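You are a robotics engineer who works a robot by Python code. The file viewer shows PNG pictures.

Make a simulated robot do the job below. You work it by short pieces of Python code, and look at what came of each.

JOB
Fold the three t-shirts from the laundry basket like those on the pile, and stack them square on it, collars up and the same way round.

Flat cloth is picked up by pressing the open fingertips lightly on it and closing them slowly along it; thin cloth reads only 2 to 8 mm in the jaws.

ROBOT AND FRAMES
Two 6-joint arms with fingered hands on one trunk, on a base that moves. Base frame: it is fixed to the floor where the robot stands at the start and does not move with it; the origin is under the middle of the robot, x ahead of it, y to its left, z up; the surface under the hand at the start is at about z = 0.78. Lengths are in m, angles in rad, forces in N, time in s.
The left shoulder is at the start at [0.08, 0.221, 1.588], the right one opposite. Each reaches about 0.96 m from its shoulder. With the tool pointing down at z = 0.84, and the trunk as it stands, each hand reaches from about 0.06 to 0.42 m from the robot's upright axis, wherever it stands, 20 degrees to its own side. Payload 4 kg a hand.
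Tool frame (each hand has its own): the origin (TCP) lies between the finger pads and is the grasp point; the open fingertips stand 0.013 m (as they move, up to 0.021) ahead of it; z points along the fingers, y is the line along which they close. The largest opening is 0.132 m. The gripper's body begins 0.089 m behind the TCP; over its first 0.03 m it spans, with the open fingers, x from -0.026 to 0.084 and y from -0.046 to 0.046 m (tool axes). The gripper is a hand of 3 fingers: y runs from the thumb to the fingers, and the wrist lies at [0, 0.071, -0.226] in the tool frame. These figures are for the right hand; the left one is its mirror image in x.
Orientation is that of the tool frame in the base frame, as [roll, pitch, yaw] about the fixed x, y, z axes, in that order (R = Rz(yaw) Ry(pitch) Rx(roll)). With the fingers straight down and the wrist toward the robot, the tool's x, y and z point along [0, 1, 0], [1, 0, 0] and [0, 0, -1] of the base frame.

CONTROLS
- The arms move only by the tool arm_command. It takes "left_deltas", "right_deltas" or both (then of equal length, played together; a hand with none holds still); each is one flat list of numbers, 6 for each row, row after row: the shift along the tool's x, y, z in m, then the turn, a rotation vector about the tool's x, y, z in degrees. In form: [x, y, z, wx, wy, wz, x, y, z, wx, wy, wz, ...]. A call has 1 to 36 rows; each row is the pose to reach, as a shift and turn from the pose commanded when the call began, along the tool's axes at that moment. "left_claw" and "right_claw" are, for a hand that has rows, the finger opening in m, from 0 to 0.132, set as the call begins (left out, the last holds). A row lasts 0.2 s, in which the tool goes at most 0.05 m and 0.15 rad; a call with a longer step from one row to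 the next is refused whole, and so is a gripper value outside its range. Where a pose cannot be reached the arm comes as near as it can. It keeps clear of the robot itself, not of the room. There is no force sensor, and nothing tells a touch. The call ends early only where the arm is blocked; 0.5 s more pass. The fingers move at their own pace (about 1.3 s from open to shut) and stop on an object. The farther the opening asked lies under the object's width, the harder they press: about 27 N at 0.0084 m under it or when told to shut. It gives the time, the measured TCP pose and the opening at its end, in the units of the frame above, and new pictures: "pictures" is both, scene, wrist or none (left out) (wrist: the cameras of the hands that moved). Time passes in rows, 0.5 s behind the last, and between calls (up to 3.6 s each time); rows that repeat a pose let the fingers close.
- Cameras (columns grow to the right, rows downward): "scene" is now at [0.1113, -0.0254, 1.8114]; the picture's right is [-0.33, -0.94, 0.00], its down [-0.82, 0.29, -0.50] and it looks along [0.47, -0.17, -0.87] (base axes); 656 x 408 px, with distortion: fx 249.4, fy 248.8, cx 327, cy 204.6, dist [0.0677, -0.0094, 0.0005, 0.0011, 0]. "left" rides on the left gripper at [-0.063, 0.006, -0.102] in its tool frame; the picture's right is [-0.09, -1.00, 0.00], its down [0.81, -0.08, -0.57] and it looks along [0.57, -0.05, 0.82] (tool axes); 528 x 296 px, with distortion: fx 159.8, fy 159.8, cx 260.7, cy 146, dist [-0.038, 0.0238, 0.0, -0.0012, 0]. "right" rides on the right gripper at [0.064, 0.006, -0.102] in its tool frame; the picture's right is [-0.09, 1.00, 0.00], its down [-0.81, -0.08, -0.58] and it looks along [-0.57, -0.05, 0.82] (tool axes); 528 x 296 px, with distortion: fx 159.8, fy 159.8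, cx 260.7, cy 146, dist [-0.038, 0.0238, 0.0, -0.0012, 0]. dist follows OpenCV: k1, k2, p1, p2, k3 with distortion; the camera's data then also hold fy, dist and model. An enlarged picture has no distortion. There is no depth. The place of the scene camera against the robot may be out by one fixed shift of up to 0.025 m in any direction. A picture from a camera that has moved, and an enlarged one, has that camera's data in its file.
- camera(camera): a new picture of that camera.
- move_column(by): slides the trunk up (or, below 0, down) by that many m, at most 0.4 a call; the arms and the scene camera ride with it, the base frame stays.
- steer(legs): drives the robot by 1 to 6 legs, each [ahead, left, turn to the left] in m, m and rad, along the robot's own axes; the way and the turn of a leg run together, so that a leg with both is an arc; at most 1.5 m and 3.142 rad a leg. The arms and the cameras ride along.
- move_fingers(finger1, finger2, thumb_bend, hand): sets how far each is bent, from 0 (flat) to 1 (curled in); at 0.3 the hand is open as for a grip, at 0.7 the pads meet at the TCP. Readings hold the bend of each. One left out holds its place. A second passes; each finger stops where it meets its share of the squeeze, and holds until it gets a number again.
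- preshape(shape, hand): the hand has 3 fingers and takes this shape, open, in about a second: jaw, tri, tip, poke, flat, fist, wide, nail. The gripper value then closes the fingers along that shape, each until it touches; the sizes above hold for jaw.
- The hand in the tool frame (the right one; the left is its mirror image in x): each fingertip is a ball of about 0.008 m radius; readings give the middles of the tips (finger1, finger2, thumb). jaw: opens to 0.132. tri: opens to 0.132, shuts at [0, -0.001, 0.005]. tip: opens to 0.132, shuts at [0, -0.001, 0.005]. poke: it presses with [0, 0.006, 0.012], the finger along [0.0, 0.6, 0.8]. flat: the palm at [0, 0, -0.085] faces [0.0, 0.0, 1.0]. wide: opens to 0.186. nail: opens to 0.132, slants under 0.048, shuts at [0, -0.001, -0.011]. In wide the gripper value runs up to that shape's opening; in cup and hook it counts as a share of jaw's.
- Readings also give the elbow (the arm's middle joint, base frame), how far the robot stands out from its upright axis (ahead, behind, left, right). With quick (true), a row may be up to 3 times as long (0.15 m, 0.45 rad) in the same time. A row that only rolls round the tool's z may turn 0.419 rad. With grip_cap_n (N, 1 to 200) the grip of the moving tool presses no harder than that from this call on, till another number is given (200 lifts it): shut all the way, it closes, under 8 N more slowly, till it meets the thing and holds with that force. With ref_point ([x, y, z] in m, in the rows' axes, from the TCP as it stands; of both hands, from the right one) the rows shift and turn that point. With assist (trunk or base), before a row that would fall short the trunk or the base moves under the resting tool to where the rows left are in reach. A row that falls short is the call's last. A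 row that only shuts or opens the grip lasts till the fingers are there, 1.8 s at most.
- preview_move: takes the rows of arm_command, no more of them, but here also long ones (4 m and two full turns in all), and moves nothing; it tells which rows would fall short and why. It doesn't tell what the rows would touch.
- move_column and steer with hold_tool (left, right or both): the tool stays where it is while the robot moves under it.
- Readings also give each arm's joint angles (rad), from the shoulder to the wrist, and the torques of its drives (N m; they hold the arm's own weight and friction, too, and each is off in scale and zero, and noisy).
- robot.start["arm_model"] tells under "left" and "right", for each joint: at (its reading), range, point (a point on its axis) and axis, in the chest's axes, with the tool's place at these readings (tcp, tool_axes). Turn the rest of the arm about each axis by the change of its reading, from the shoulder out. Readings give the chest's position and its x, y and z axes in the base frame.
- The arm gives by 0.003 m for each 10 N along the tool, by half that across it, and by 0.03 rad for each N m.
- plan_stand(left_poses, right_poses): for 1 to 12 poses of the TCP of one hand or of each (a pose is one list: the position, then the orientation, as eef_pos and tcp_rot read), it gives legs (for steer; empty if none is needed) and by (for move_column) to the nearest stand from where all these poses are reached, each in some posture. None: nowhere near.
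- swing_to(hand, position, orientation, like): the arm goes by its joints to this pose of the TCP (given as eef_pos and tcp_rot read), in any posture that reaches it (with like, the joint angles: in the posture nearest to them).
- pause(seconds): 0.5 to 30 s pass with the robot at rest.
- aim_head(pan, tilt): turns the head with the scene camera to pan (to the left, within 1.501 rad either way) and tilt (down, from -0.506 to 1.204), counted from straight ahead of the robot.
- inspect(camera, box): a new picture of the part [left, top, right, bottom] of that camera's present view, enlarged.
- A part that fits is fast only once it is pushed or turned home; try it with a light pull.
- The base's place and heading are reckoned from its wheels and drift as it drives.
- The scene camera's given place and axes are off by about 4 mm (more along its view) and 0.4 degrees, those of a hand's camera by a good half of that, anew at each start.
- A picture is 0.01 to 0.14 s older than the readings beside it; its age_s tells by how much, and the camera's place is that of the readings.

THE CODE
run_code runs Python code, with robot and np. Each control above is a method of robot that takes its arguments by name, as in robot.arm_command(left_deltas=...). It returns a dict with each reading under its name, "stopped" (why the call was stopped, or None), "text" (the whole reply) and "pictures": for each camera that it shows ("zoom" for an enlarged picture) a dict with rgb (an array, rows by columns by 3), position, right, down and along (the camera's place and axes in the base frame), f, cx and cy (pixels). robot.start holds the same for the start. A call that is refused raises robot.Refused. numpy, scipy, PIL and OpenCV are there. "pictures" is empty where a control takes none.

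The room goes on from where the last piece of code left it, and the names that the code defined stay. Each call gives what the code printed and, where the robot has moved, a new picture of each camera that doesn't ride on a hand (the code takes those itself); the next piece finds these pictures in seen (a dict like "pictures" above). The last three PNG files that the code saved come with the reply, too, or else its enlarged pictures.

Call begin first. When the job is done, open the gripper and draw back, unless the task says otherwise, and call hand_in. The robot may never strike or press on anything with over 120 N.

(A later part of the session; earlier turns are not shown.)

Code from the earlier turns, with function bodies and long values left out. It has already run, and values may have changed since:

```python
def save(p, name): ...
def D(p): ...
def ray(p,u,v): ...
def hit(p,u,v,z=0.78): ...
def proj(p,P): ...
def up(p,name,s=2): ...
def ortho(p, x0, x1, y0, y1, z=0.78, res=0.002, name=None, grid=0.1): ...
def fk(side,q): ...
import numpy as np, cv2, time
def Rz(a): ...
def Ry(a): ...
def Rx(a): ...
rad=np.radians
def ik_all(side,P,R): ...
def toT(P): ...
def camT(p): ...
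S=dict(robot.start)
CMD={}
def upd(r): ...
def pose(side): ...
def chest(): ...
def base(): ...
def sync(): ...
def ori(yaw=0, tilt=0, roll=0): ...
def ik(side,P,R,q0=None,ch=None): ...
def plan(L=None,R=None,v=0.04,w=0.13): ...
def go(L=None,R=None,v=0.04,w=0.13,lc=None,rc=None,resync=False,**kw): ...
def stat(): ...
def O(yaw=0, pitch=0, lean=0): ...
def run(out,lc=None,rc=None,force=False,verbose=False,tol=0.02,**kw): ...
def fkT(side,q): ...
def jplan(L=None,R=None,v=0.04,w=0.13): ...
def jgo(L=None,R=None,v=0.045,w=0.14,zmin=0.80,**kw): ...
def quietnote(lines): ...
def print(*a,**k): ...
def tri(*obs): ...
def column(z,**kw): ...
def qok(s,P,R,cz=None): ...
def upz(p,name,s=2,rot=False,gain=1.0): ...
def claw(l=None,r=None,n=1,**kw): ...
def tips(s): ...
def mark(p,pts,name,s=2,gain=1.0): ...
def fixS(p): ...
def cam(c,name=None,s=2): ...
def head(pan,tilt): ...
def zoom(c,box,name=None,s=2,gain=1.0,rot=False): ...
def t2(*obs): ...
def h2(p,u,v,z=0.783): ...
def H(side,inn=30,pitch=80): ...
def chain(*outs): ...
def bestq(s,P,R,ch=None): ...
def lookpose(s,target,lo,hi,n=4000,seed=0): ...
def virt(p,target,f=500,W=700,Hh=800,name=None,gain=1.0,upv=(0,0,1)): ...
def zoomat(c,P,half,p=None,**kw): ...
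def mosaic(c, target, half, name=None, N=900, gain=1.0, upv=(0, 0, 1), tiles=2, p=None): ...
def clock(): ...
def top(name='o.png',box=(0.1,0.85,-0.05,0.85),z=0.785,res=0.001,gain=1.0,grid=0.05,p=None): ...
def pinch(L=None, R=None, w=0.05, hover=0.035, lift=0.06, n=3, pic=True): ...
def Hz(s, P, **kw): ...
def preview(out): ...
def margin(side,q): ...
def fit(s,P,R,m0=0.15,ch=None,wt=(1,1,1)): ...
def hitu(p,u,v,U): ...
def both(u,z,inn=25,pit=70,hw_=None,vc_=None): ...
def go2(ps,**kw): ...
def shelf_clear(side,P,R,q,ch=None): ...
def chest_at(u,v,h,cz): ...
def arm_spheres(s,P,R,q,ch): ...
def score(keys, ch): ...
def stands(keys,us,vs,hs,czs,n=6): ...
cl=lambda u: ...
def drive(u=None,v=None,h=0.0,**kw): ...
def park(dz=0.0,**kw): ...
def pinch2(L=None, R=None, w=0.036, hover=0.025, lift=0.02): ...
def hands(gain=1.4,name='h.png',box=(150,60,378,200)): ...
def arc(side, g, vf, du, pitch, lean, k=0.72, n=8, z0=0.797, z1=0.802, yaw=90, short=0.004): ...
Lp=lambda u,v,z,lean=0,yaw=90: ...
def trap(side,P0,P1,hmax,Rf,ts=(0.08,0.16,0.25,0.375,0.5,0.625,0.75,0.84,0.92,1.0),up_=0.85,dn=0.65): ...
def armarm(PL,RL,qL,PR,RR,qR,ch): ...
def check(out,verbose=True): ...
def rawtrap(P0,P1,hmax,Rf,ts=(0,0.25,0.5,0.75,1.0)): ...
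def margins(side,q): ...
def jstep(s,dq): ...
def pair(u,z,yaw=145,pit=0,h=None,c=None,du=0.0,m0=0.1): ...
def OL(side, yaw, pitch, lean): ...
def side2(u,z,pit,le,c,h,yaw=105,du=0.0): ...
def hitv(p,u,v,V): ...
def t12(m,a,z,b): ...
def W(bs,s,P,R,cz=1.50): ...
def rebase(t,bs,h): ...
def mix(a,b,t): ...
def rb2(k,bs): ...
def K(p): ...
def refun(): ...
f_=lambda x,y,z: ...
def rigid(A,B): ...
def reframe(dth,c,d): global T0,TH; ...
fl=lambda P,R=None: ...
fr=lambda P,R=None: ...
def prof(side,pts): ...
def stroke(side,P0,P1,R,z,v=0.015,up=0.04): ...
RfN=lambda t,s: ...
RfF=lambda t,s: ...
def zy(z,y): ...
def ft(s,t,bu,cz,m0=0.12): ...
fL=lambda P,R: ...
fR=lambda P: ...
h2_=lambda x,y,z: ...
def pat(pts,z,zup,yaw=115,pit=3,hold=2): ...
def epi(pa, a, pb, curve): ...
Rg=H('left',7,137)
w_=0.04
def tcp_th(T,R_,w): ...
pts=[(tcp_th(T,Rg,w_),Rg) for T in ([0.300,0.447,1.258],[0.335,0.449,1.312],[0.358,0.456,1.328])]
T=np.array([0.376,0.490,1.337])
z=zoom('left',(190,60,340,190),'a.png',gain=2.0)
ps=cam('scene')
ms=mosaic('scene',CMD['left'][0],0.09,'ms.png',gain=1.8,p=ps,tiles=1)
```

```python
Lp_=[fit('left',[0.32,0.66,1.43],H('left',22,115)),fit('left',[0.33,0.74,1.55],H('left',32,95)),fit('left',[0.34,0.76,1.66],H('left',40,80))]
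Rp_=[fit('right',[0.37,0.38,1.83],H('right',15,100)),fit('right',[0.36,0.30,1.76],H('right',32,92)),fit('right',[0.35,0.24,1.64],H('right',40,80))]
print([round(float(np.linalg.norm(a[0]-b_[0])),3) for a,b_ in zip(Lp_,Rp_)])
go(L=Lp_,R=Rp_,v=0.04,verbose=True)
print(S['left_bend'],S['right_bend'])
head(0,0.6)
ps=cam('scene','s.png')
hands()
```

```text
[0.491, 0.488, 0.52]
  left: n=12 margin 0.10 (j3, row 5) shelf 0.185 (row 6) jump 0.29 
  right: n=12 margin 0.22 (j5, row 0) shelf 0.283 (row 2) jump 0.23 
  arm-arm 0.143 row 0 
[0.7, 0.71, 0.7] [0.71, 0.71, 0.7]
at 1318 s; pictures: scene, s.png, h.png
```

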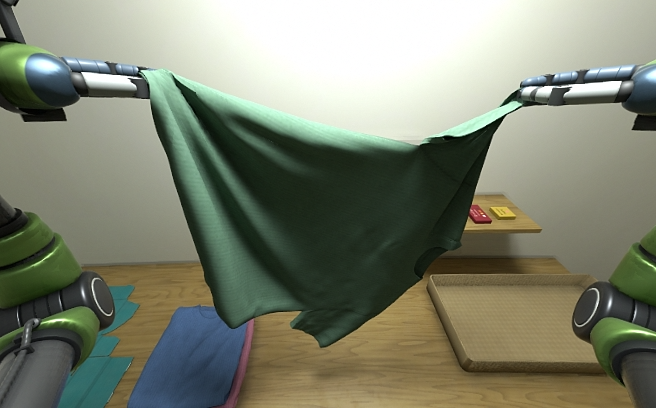

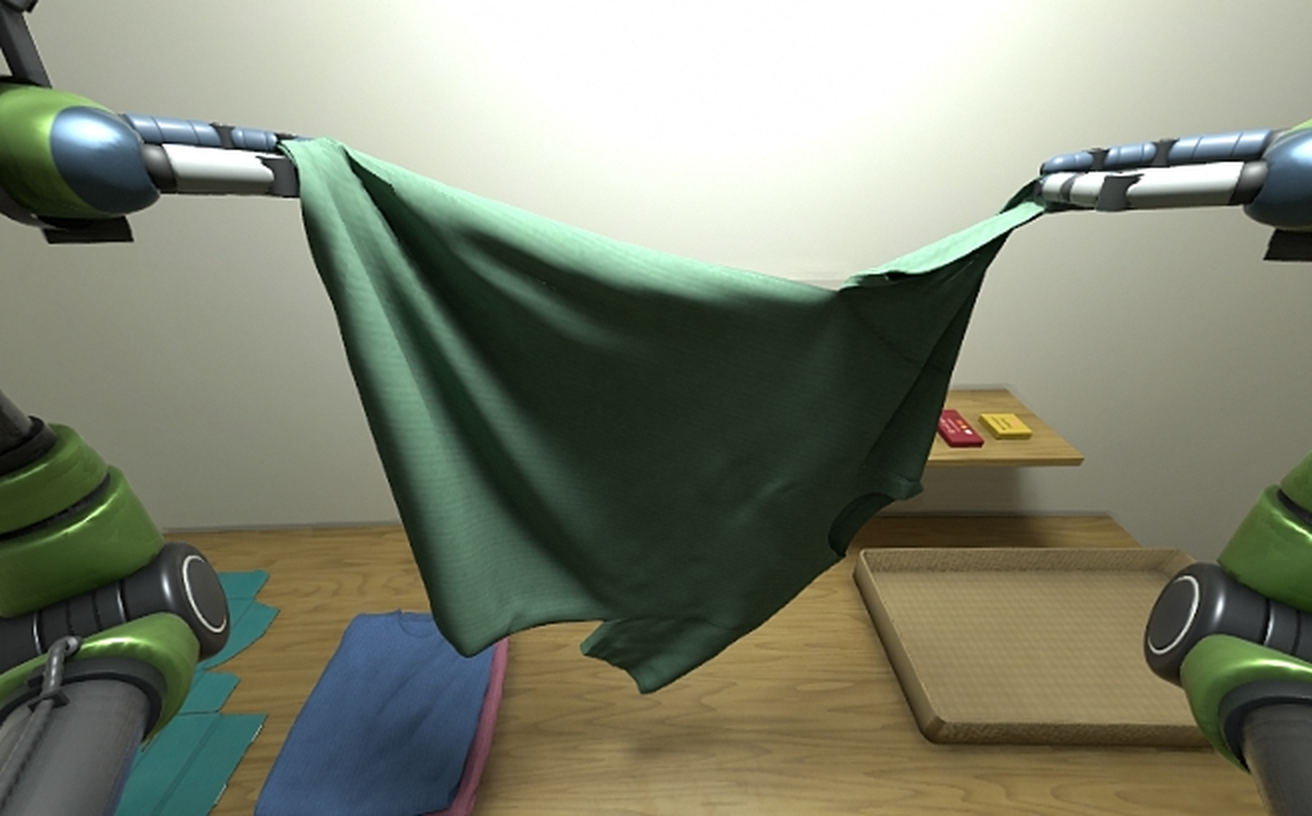

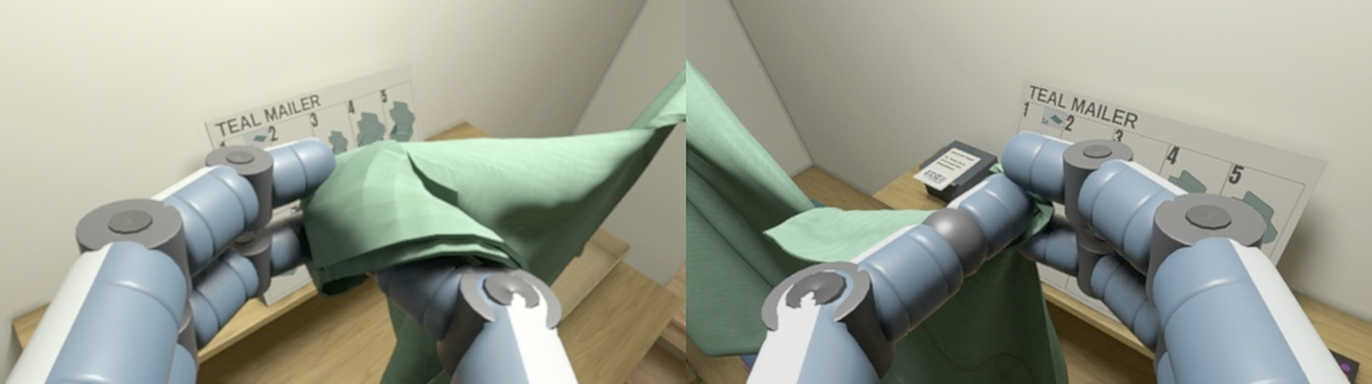

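```python
Lp_=[fit('left',[0.35,0.66,1.73],H('left',35,90)),fit('left',[0.35,0.57,1.77],H('left',25,98)),fit('left',[0.35,0.53,1.78],H('left',18,102))]
Rp_=[fit('right',[0.38,0.25,1.50],H('right',36,78)),fit('right',[0.43,0.33,1.36],H('right',32,75)),fit('right',[0.46,0.43,1.29],H('right',35,72))]
print([round(float(np.linalg.norm(a[0]-b_[0])),3) for a,b_ in zip(Lp_,Rp_)])
go(L=Lp_,R=Rp_,v=0.04,verbose=True)
ps=cam('scene','s.png')
```

```text
[0.471, 0.482, 0.512]
  left: n=13 margin 0.31 (j5, row 12) shelf 0.284 (row 8) jump 0.12 
  right: n=13 margin 0.19 (j5, row 4) shelf 0.153 (row 12) jump 0.09 
  arm-arm 0.176 row 12
at 1322 s; pictures: scene, s.png
```

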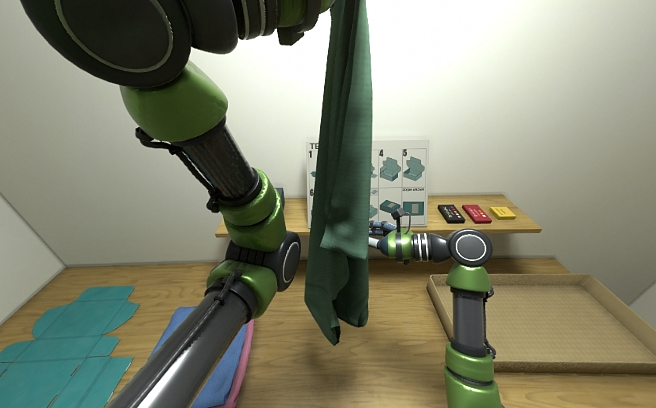

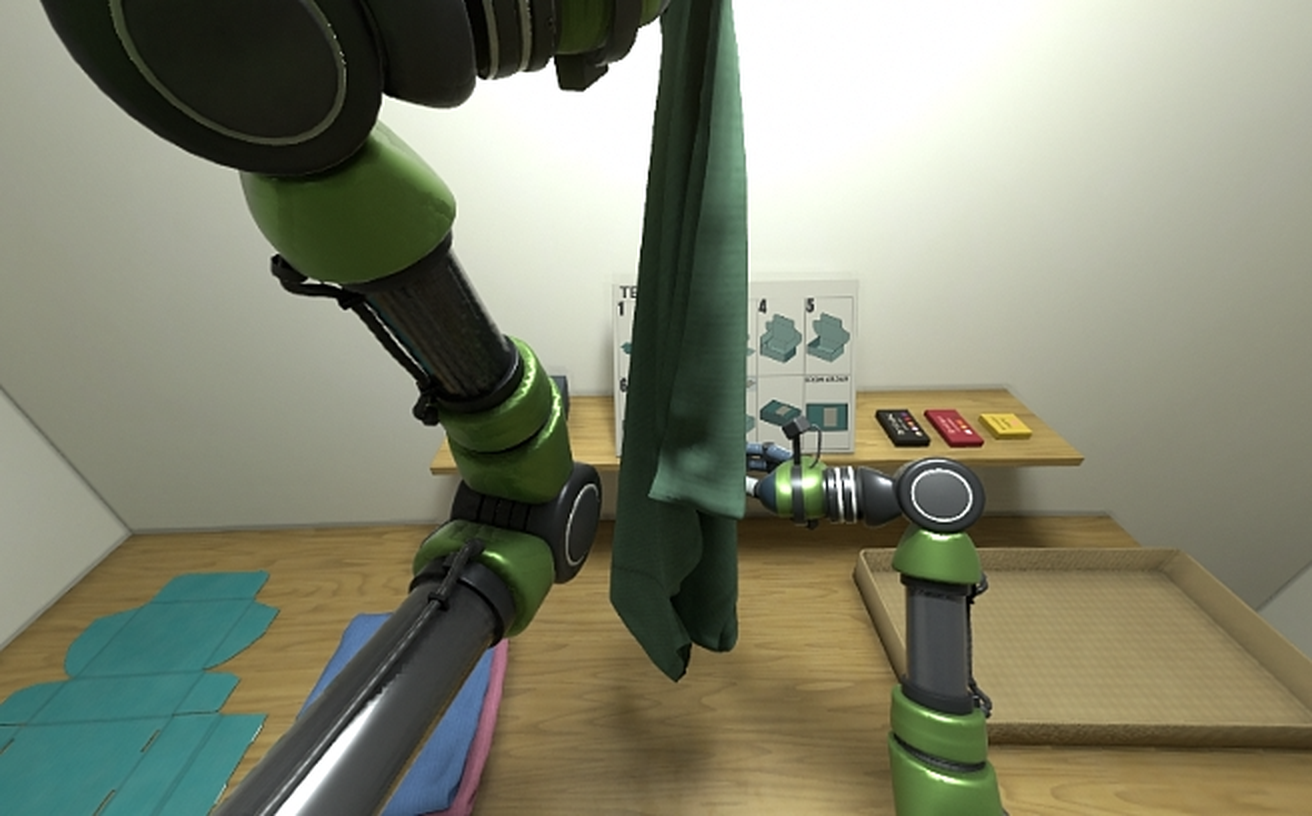

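```python
go(R=fit('right',[0.44,0.43,1.275],H('right',35,55)),v=0.03)
claw(r=0.08,n=3)
go(R=[fit('right',[0.38,0.34,1.30],H('right',35,65)),fit('right',[0.22,0.36,1.30],H('right',45,95))],verbose=True)
upd(robot.pause(seconds=1.5))
pr=cam('right','r.png')
m=mosaic('right',[0.28,0.52,1.32],0.12,'m.png',gain=1.8,p=pr)
ps=cam('scene')
ms=mosaic('scene',[0.28,0.52,1.32],0.12,'ms.png',gain=1.8,p=ps)
```

```text
right: n=8 margin 0.15 (j3, row 7) shelf 0.192 (row 0) jump 0.12 
  arm-arm 0.179 row 0
at 1334 s; pictures: scene, r.png, m.png, ms.png
```

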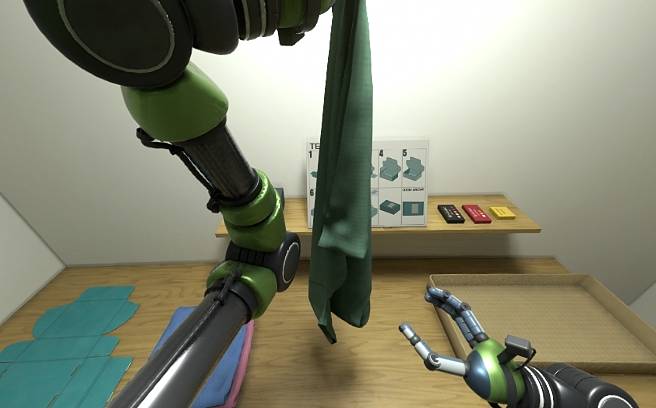

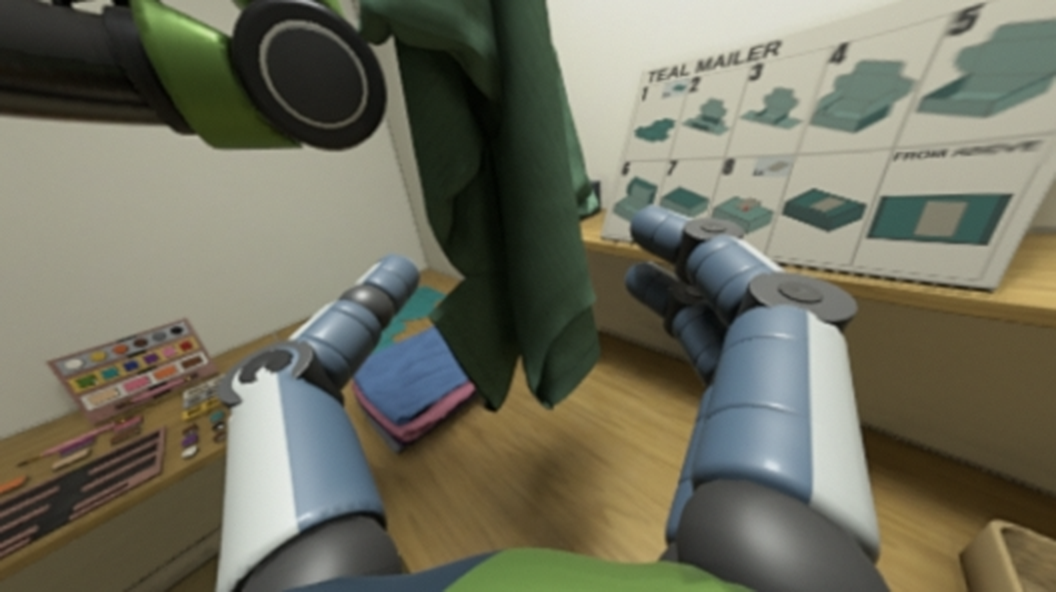

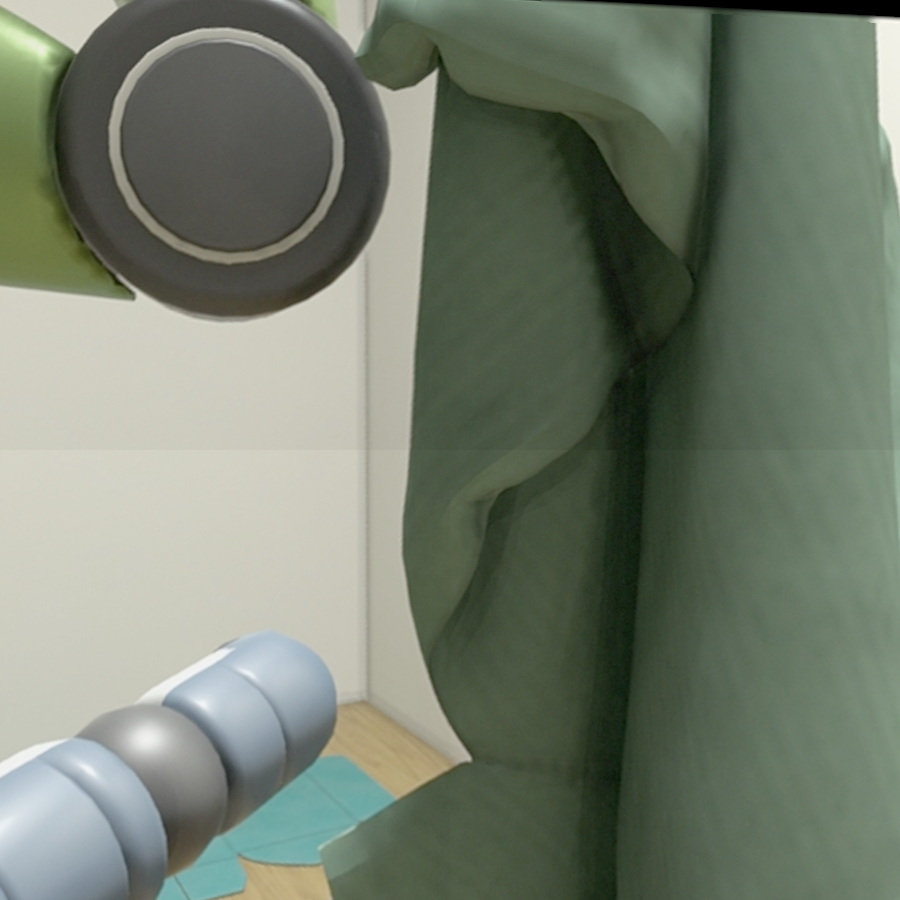

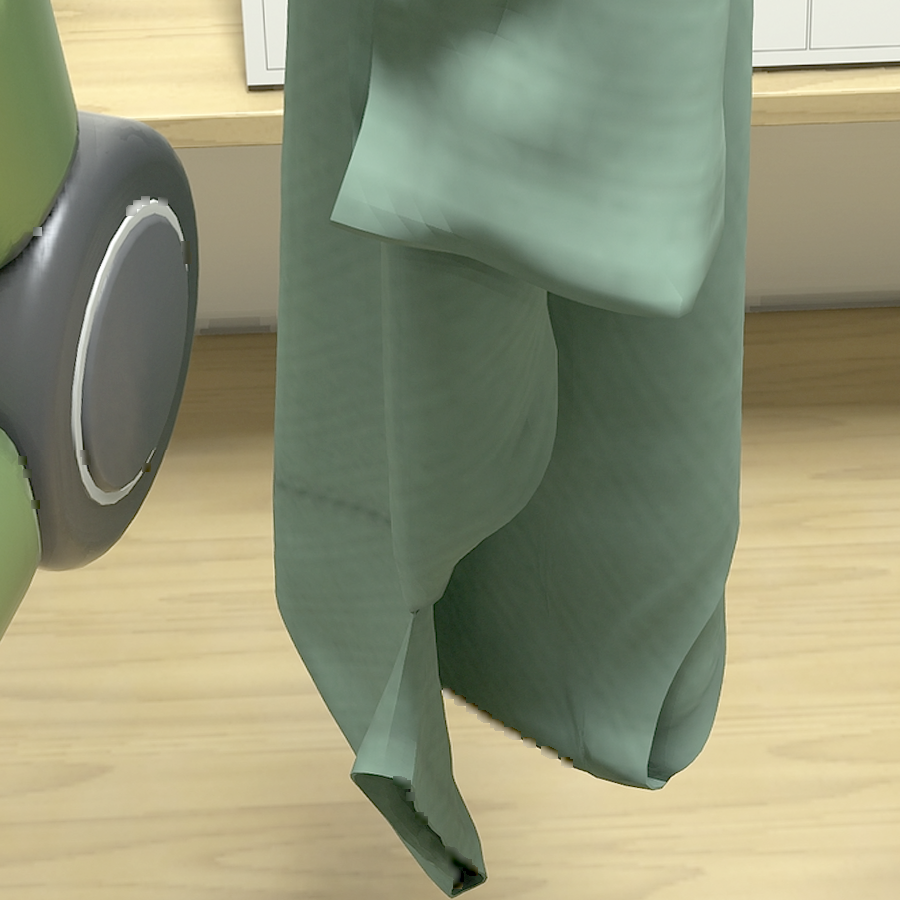

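```python
cvm=[(357,55),(372,80),(395,90),(420,78),(437,62),(460,90),(520,110),(570,115),(610,170),(690,270)]
for a in ((331,219),(400,243),(480,263),(560,292),(620,310),(685,315)):
    print(a,epi(ms,a,m,cvm))
print(epi(ms,(355,130),m,[(357,55),(372,25),(380,0)]))
print('bundle',epi(ms,(384,330),m,[(437,62),(420,300),(403,550)]))
Pl,Rl=CMD['left']
for pit in (102,112):
    print(pit,prof('left',[(Pl+[0.02,0,0],H('left',a,pit)) for a in (18,5,-10,-25,-40,-55)]))
for inn,pit in ((70,130),(80,135),(60,135),(45,120),(20,110),(0,120)):
    print(inn,pit,np.round(bestq('right',[0.28,0.53,1.39],H('right',inn,pit))[1],2))
```

```text
(331, 219) (array([0.2682, 0.5463, 1.4193]), 0.0017, array([371.,  78.]))
(400, 243) (array([0.2619, 0.5314, 1.4164]), 0.0008, array([370.,  77.]))
(480, 263) (array([0.2599, 0.514 , 1.4104]), 0.0, array([389.,  88.]))
(560, 292) (array([0.2543, 0.4962, 1.4062]), 0.0, array([401.,  87.]))
(620, 310) (array([0.2504, 0.4829, 1.404 ]), 0.0, array([412.,  82.]))
(685, 315) (array([0.2481, 0.4685, 1.4041]), 0.0, array([434.,  65.]))
(array([0.2706, 0.5411, 1.4405]), 0.0006, array([380.,   0.]))
bundle (array([0.2803, 0.5364, 1.3671]), 0.0002, array([422., 275.]))
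102 ['0.37j5/-0.2,1.7', '0.27j5/-0.4,1.6', '0.30j5/-0.6,1.4', '0.43j5/-0.8,1.3', '0.58j5/-0.8,1.4', '0.66j5/-0.9,1.6']
112 ['0.35j3/-0.2,1.5', '0.32j3/-0.4,1.4', '0.36j3/-0.6,1.3', '0.45j3/-0.7,1.3', '0.60j3/-0.8,1.3', '0.78j3/-0.8,1.5']
70 130 0.43
80 135 0.3
60 135 0.53
45 120 0.24
20 110 -0.0
0 120 0.11
at 1334 s; pictures: none, as the robot has not moved
```

```python
print(np.round(S['right_joint angles'],2))
G=np.array([0.268,0.524,1.44])
for hd in (30,50,70,90):
    for el in (20,40,60):
        zt=Rz(rad(hd))@[np.cos(rad(el)),0,np.sin(rad(el))]; R_=zy(zt,[-1,0.15,0]); q,mm=bestq('right',G,R_)
        print(hd,el,round(float(mm),2),q.round(2),'x',R_[:,0].round(2),'y',R_[:,1].round(2), 'aa',round(float(armarm(*CMD['left'],np.array(S['left_joint angles']),G,R_,q,chest())),3))
```

```text
[ 0.59 -0.19  0.    2.43  2.01 -1.87  0.7 ]
30 20 -0.11 [-0.85  0.07  0.    2.67 -1.   -1.32 -0.71] x [ 0.07  0.5  -0.86] y [-0.58  0.73  0.37] aa 0.012
30 40 0.01 [-0.79 -0.08  0.    2.56 -1.02 -0.96 -0.09] x [ 0.12  0.79 -0.6 ] y [-0.74  0.47  0.48] aa 0.007
30 60 0.21 [-0.72 -0.1   0.    2.36 -1.39 -0.63  0.62] x [ 0.14  0.93 -0.34] y [-0.89  0.27  0.37] aa 0.001
50 20 -0.15 [-0.52 -0.02  0.    2.71 -0.4  -1.01 -1.02] x [ 0.06  0.39 -0.92] y [-0.79  0.58  0.19] aa 0.021
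50 40 0.01 [-0.55 -0.14  0.    2.56 -0.62 -0.6  -0.43] x [ 0.1   0.69 -0.71] y [-0.86  0.42  0.28] aa 0.015
50 60 0.22 [-0.59 -0.12  0.    2.34 -1.4  -0.38  0.61] x [ 0.13  0.89 -0.44] y [-0.94  0.26  0.23] aa 0.006
70 20 -0.05 [-0.22  0.02  0.    2.62  0.37 -0.87 -1.47] x [ 0.05  0.34 -0.94] y [-0.95  0.32  0.07] aa 0.028
70 40 0.09 [-0.33 -0.1   0.    2.47  0.29 -0.37 -1.22] x [ 0.1   0.64 -0.76] y [-0.96  0.26  0.1 ] aa 0.02
70 60 0.28 [-0.47 -0.1   0.    2.29 -1.88 -0.14  1.11] x [ 0.13  0.86 -0.49] y [-0.98  0.2   0.09] aa 0.01
90 20 0.14 [-0.06  0.14  0.    2.43  1.02 -0.9  -1.89] x [ 0.05  0.34 -0.94] y [-1.    0.02 -0.05] aa 0.031
90 40 0.24 [-0.19 -0.    0.    2.32  1.33 -0.44 -2.14] x [ 0.1   0.64 -0.76] y [-1.    0.06 -0.07] aa 0.023
90 60 -0.03 [-0.38 -0.04  0.    2.19  2.89 -0.21  2.67] x [ 0.13  0.86 -0.5 ] y [-0.99  0.11 -0.06] aa 0.012
at 1334 s; pictures: none, as the robot has not moved
```

```python
Pl,Rl=CMD['left']
for bu,bv,cz in ((-0.30,0.52,1.46),(-0.30,0.60,1.46),(-0.30,0.60,1.58),(-0.36,0.60,1.58),(-0.28,0.68,1.58)):
    ch=chest_at(bu,bv,0,cz); ql,ml=bestq('left',Pl,Rl,ch); print('base',bu,bv,cz,'left',round(float(ml),2))
    for hd,el in ((90,35),(90,45),(75,45),(60,45),(60,60),(40,55),(20,50)):
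        zt=Rz(rad(hd))@[np.cos(rad(el)),0,np.sin(rad(el))]; R_=zy(zt,[-1,0.15,0]); q,mm=bestq('right',G,R_,ch)
        if q is not None: print('   ',hd,el,round(float(mm),2),q[4:].round(2),'aa',round(float(armarm(Pl,Rl,ql,G,R_,q,ch)),3))
```

```text
base -0.3 0.52 1.46 left 0.56
    90 35 0.55 [ 1.39 -0.56 -2.22] aa 0.099
    90 45 0.51 [ 1.72 -0.39 -2.49] aa 0.095
    75 45 0.47 [ 0.98 -0.25 -1.79] aa 0.09
    60 45 0.37 [-0.06 -0.3  -0.8 ] aa 0.084
    60 60 0.53 [-1.56 -0.13  0.87] aa 0.079
    40 55 0.41 [-1.   -0.42  0.26] aa 0.062
    20 50 0.35 [-1.01 -0.75  0.29] aa 0.034
base -0.3 0.6 1.46 left 0.61
    90 35 0.55 [ 1.54 -0.7  -2.24] aa 0.12
    90 45 0.58 [ 1.77 -0.54 -2.42] aa 0.116
    75 45 0.44 [ 1.29 -0.4  -1.98] aa 0.111
    60 45 0.33 [ 0.56 -0.35 -1.29] aa 0.104
    60 60 0.46 [ 1.06 -0.04 -1.65] aa 0.101
    40 55 0.33 [-0.52 -0.31 -0.11] aa 0.082
    20 50 0.24 [-0.73 -0.65  0.11] aa 0.054
base -0.3 0.6 1.58 left 0.52
    90 35 0.26 [ 1.92 -0.76 -2.74] aa 0.144
    90 45 0.04 [ 2.22 -0.68 -2.96] aa 0.143
    75 45 0.15 [ 2.09 -0.45 -2.86] aa 0.138
    60 45 0.32 [ 1.91 -0.2  -2.68] aa 0.132
    60 60 -0.17 [ 3.03 -0.34  2.66] aa 0.132
    40 55 0.42 [-2.14 -0.18  1.54] aa 0.118
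    20 50 0.4 [-1.28 -0.44  0.75] aa 0.08
base -0.36 0.6 1.58 left 0.71
    90 35 0.18 [ 1.97 -0.77 -2.82] aa 0.172
    90 45 -0.02 [ 2.27 -0.71 -3.02] aa 0.171
    75 45 0.09 [ 2.15 -0.47 -2.92] aa 0.166
    60 45 0.26 [ 1.98 -0.22 -2.74] aa 0.16
    60 60 -0.12 [ 2.98 -0.37  2.72] aa 0.16
    40 55 0.55 [-2.32 -0.16  1.73] aa 0.148
    20 50 0.54 [-1.24 -0.38  0.73] aa 0.101
base -0.28 0.68 1.58 left 0.58
    90 35 0.35 [ 1.93 -0.93 -2.65] aa 0.157
    90 45 0.21 [ 2.16 -0.84 -2.79] aa 0.156
    75 45 0.34 [ 2.   -0.63 -2.66] aa 0.151
    60 45 0.4 [ 1.8  -0.41 -2.47] aa 0.145
    60 60 -0.06 [ 2.56 -0.41 -3.06] aa 0.145
    40 55 -0.05 [ 2.55 -0.12 -3.05] aa 0.138
    20 50 0.29 [-0.93 -0.23  0.47] aa 0.103
at 1334 s; pictures: none, as the robot has not moved
```

```python
drive(-0.30,0.62,0,hold_tool='left'); stat()
Rg=zy(Rz(rad(80))@[np.cos(rad(45)),0,np.sin(rad(45))],[-1,0.15,0])
Ppre=np.array([0.245,0.43,1.31])
o=jplan(R=(Ppre,Rg),w=0.14)
print(np.array([P for P,_ in o['right']]).round(3)[::2]); print(check(o))
```

```text
left [0.3501 0.5347 1.7807] err [0. 0. 0.] ang 0.0 w 0.0001 q [-0.43  1.29  0.    1.84  0.59 -1.4   1.42]
right [0.1083 0.4632 1.2998] err [0. 0. 0.] ang 0.0 w 0.0803 q [ 0.59 -0.19  0.    2.43  2.01 -1.87  0.7 ]
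base [-0.295  0.622  0.001] chest z 1.4595 t 1337.7
[[0.117 0.458 1.315]
 [0.131 0.442 1.341]
 [0.141 0.426 1.363]
 [0.147 0.41  1.379]
 [0.15  0.396 1.389]
 [0.152 0.387 1.394]
 [0.155 0.382 1.393]
 [0.161 0.383 1.387]
 [0.17  0.39  1.377]
 [0.185 0.399 1.363]
 [0.205 0.412 1.345]
 [0.231 0.424 1.323]]
  right: n=24 margin 0.17 (j3, row 0) shelf 0.311 (row 23) jump 0.14 
  arm-arm 0.151 row 0 
True
at 1338 s; pictures: scene
```

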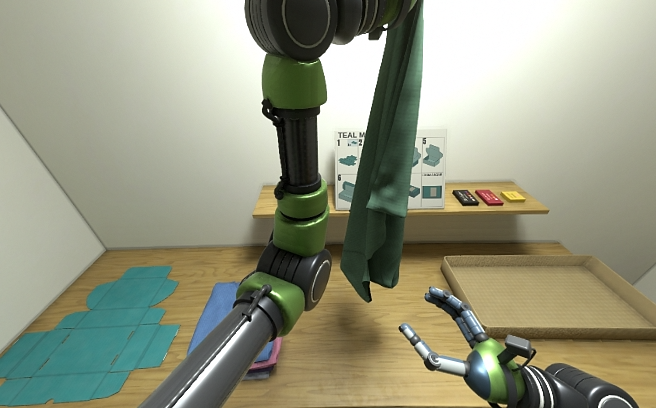

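```python
run(o,rc=0.05)
pr=cam('right','r.png')
m=mosaic('right',[0.27,0.52,1.42],0.09,'m.png',gain=1.9,p=pr)
ps=cam('scene')
ms=mosaic('scene',[0.27,0.52,1.42],0.10,'ms.png',gain=1.8,p=ps)
```

```text
at 1344 s; pictures: scene, r.png, m.png, ms.png
```

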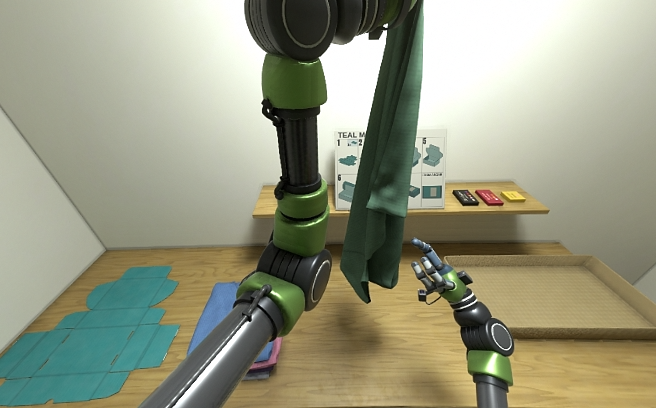

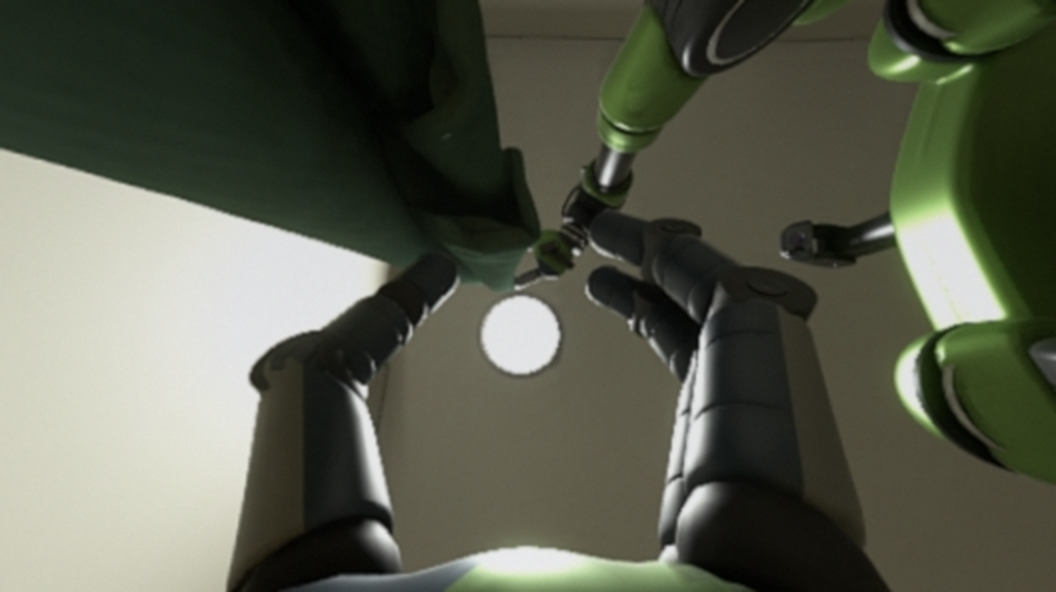

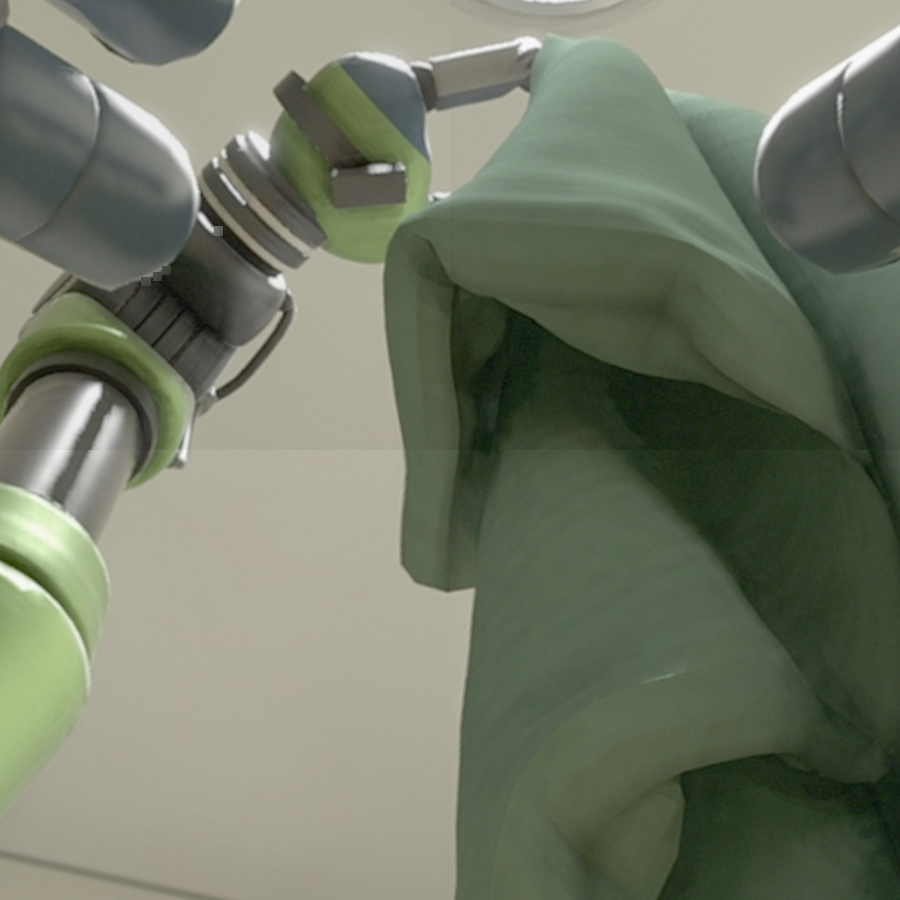

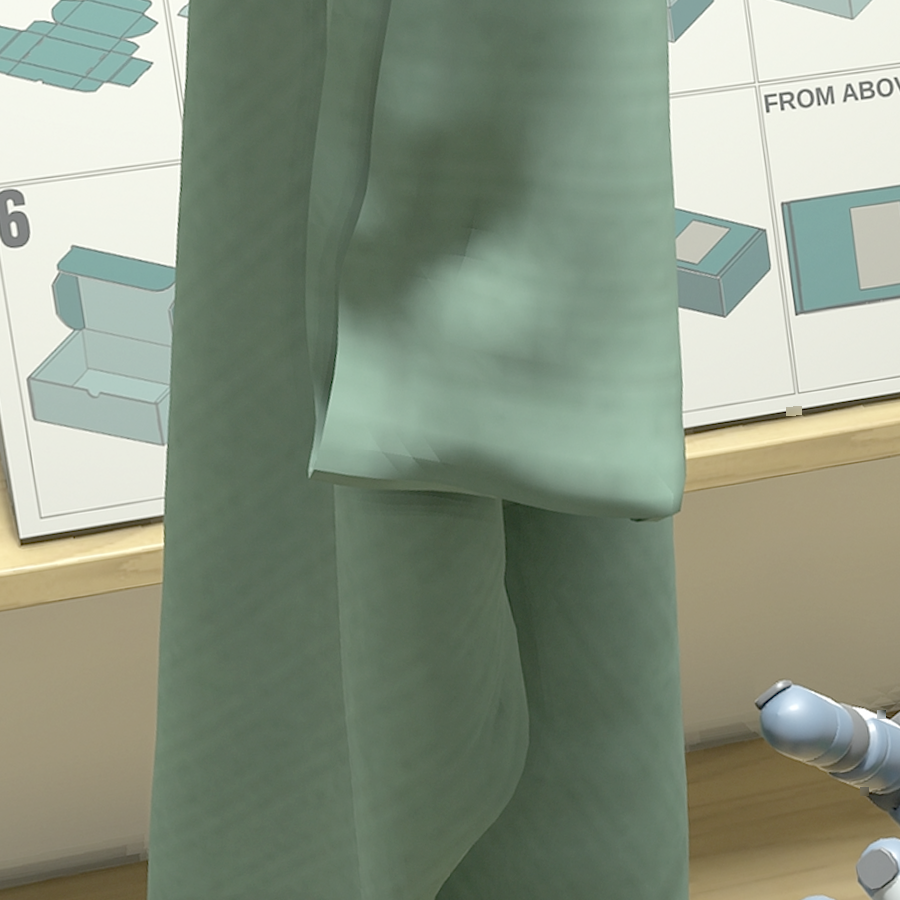

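```python
print('corner',tri((m,403,568),(ms,312,476)))
cvs=[(312,480),(400,487),(490,497),(560,510),(630,519),(675,515)]
for a in ((440,560),(435,480),(430,400),(425,320),(420,260)):
    print(a,epi(m,a,ms,cvs))
print('bundle edge',epi(m,(700,540),ms,[(503,500),(505,570),(520,660),(528,740),(510,795),(460,860)]),epi(m,(600,400),ms,[(503,440),(503,500),(505,570),(520,660),(528,740),(510,795),(460,860)]))
print('ridge',epi(m,(478,600),ms,[(335,490),(345,700),(360,890)]))
print(tips('right').round(3),m['position'])
```

```text
corner (array([0.2684, 0.5511, 1.4203]), [0.0008, 0.0008])
(440, 560) (array([0.274 , 0.5409, 1.4121]), 0.0001, array([354., 483.]))
(435, 480) (array([0.2676, 0.5222, 1.4106]), 0.0, array([443., 492.]))
(430, 400) (array([0.2616, 0.5046, 1.4082]), 0.0, array([526., 504.]))
(425, 320) (array([0.2561, 0.4886, 1.406 ]), 0.0001, array([601., 515.]))
(420, 260) (array([0.2523, 0.4781, 1.4062]), 0.0001, array([652., 517.]))
bundle edge (array([0.3049, 0.4969, 1.3676]), 0.0, array([504., 534.])) (array([0.2918, 0.4985, 1.4065]), 0.0032, array([503., 440.]))
ridge (array([0.2826, 0.5436, 1.405 ]), 0.0003, array([335., 490.]))
[[0.217 0.443 1.304]
 [0.215 0.427 1.321]
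 [0.281 0.423 1.31 ]] [0.23473435 0.39962932 1.192     ]
at 1344 s; pictures: none, as the robot has not moved
```

```python
w_=0.036
Rg=zy(Rz(rad(76))@[np.cos(rad(50)),0,np.sin(rad(50))],[-1,0.2,0])
pts=[(tcp_th(T,Rg,w_),Rg) for T in ([0.270,0.475,1.372],[0.273,0.496,1.402],[0.273,0.506,1.424],[0.271,0.524,1.436])]
print(prof('right',pts))
go(R=pts,v=[0.03,0.015,0.01,0.008],rc=w_,verbose=True)
print(tips('right').round(3))
z=zoom('right',(190,60,340,190),None)
ps=cam('scene')
ms=mosaic('scene',[0.265,0.52,1.42],0.07,None,p=ps,tiles=1)
mark(ms,tips('right'),'ms.png',s=1,gain=1.8)
mark(z,tips('right'),'a.png',s=2,gain=2.2)
```

```text
['0.35j6/0.1,-2.7', '0.48j3/0.1,-2.5', '0.44j3/0.0,-2.4', '0.41j3/-0.0,-2.3']
  right: n=12 margin 0.33 (j6, row 0) shelf 0.327 (row 0) jump 0.10 
  arm-arm 0.098 row 11 
[[0.222 0.545 1.431]
 [0.219 0.527 1.446]
 [0.272 0.523 1.436]]
at 1348 s; pictures: scene, ms.png, a.png
```

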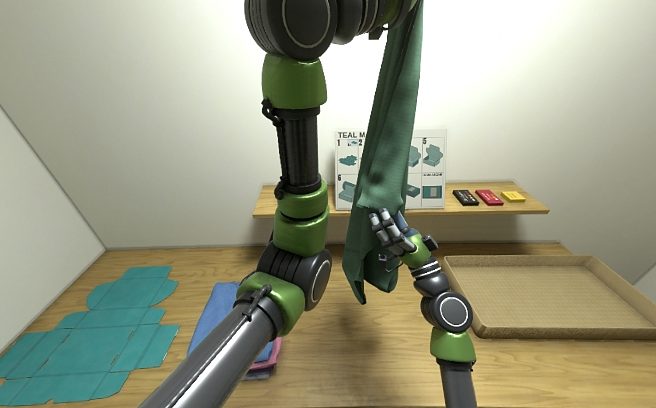

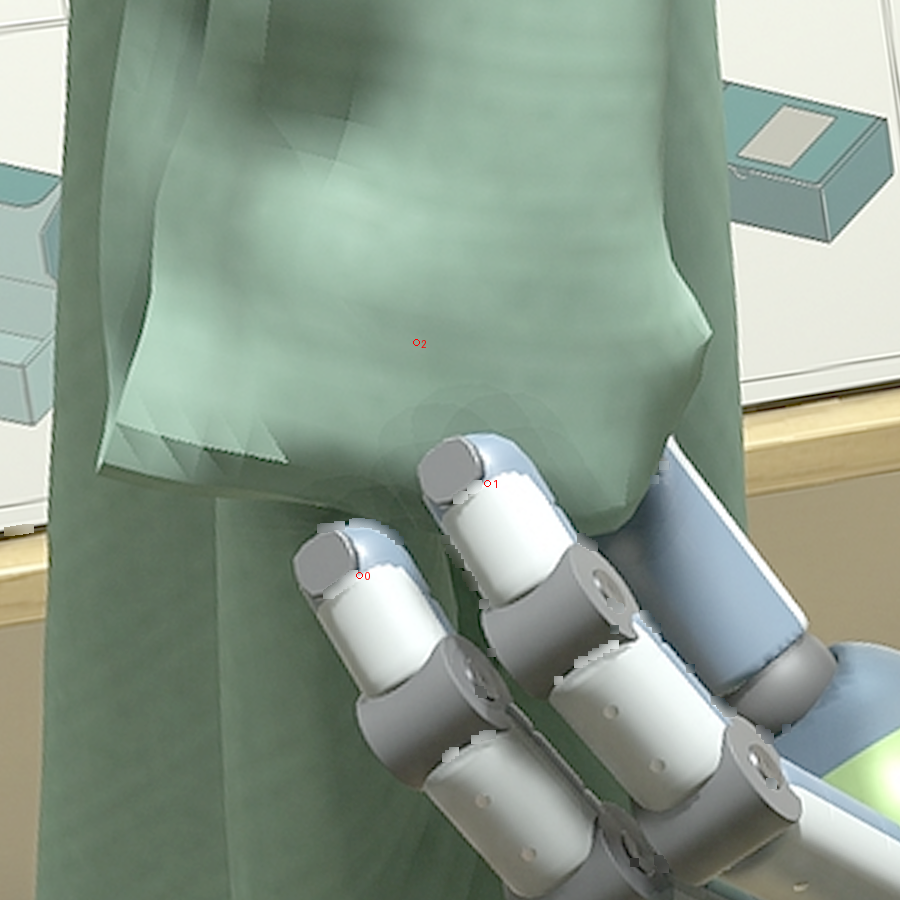

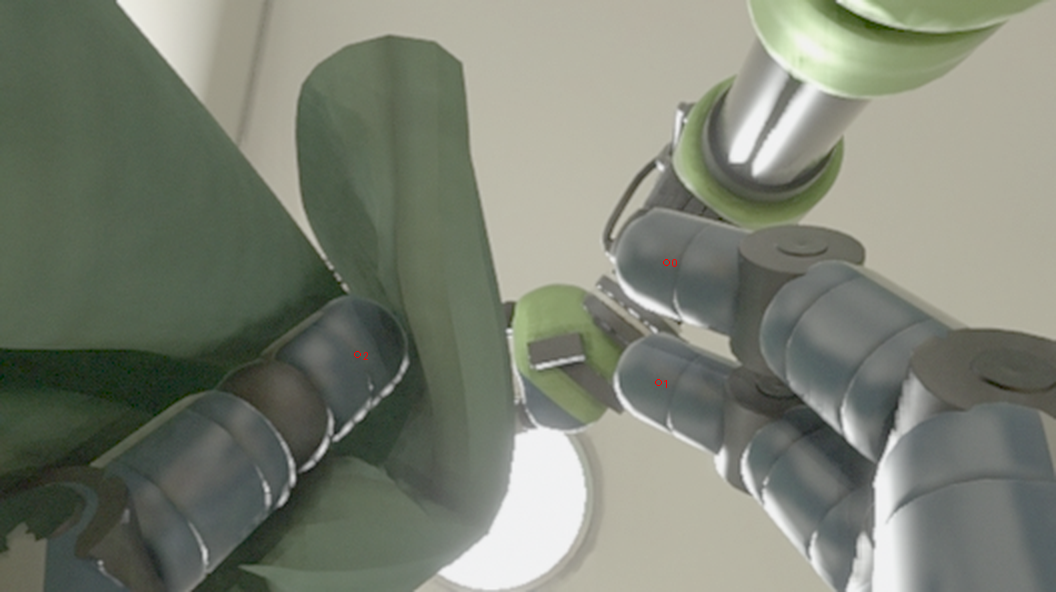

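```python
print(t12(ms,(99,470),z,(440,42)))
T=np.array([0.274,0.546,1.441])
go(R=(tcp_th(T,Rg,w_),Rg),v=0.008)
z=zoom('right',(190,60,340,190),None)
ps=cam('scene')
ms=mosaic('scene',[0.265,0.54,1.42],0.07,None,p=ps,tiles=1)
mark(ms,tips('right'),'ms.png',s=1,gain=1.8)
mark(z,tips('right'),'a.png',s=2,gain=2.2)
```

```text
(array([0.2638, 0.5753, 1.427 ]), [0.0003, 0.0003])
at 1350 s; pictures: scene, ms.png, a.png
```

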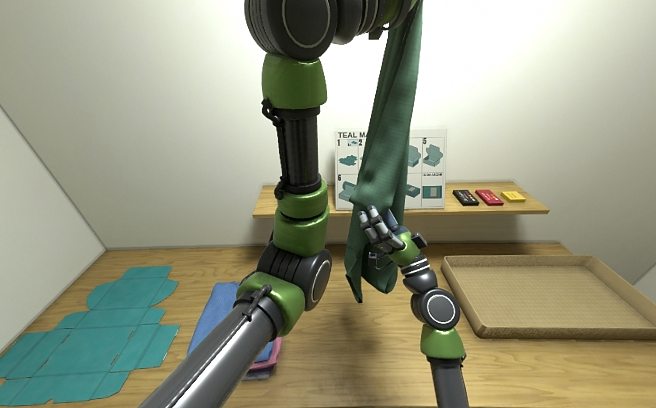

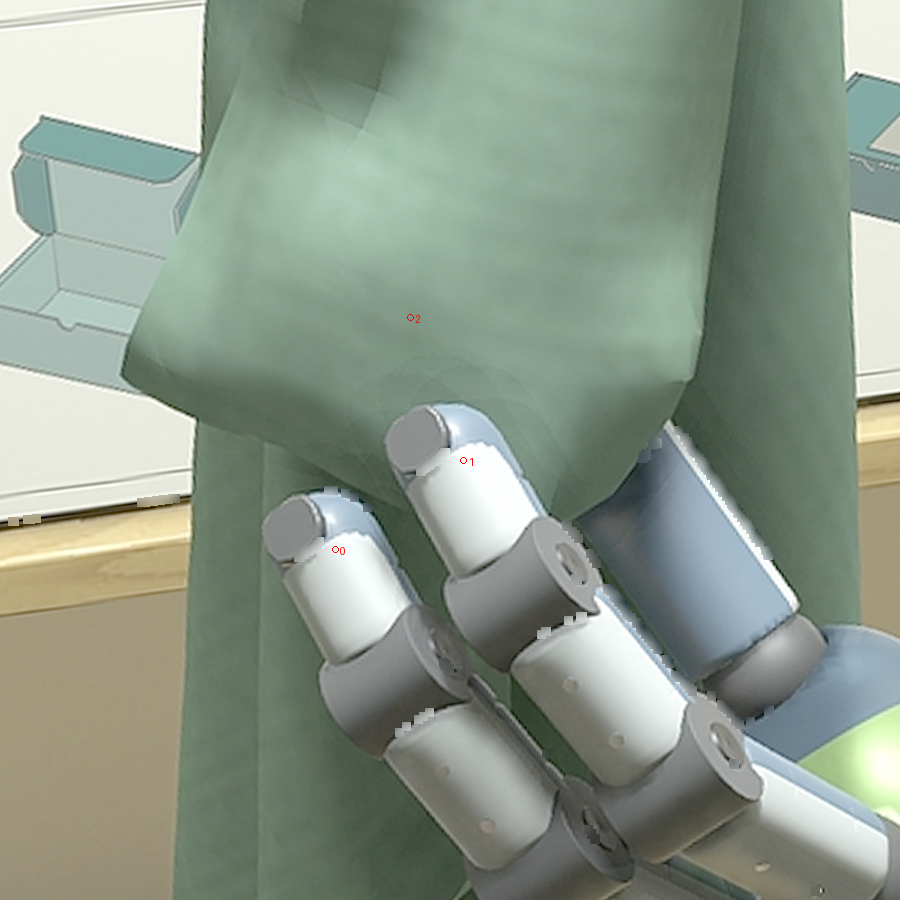

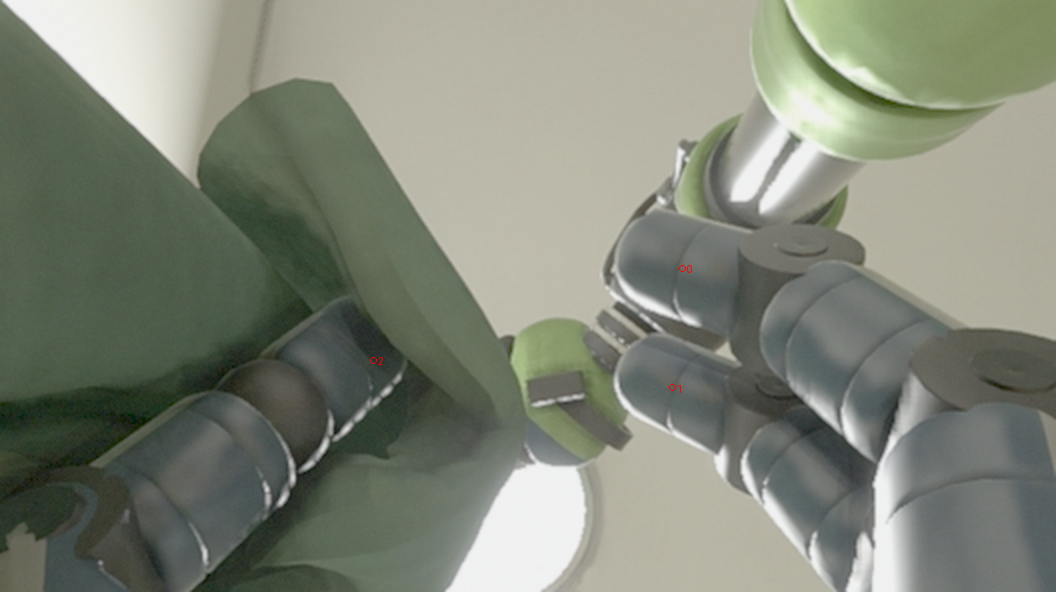

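```python
def Rt(hd,el): return zy(Rz(rad(hd))@[np.cos(rad(el)),0,np.sin(rad(el))],[-1,0.2,0])
seq=[(70,45,[0.274,0.542,1.437]),(62,42,[0.274,0.538,1.433]),(52,42,[0.274,0.534,1.431]),(42,44,[0.274,0.532,1.430]),(32,46,[0.274,0.531,1.430])]
pts=[(tcp_th(T,Rt(a,b_),w_),Rt(a,b_)) for a,b_,T in seq]
print(prof('right',pts))
go(R=pts,v=0.01,w=0.06,verbose=True)
print(np.round(S['right_joint angles'],2))
z=zoom('right',(190,60,340,190),None)
ps=cam('scene')
ms=mosaic('scene',[0.265,0.54,1.42],0.07,None,p=ps,tiles=1)
mark(ms,tips('right'),'ms.png',s=1,gain=1.8)
mark(z,tips('right'),'a.png',s=2,gain=2.2)
```

```text
['0.34j3/-0.0,-1.8', '0.26j3/-0.1,-1.4', '0.20j3/-0.1,-1.0', '0.17j3/-0.2,-0.5', '0.16j3/-0.3,-0.2']
  right: n=13 margin 0.16 (j3, row 12) shelf 0.328 (row 0) jump 0.23 
  arm-arm 0.061 row 12 
[-0.31 -0.03  0.    2.41 -0.57 -0.58 -0.22]
at 1353 s; pictures: scene, ms.png, a.png
```

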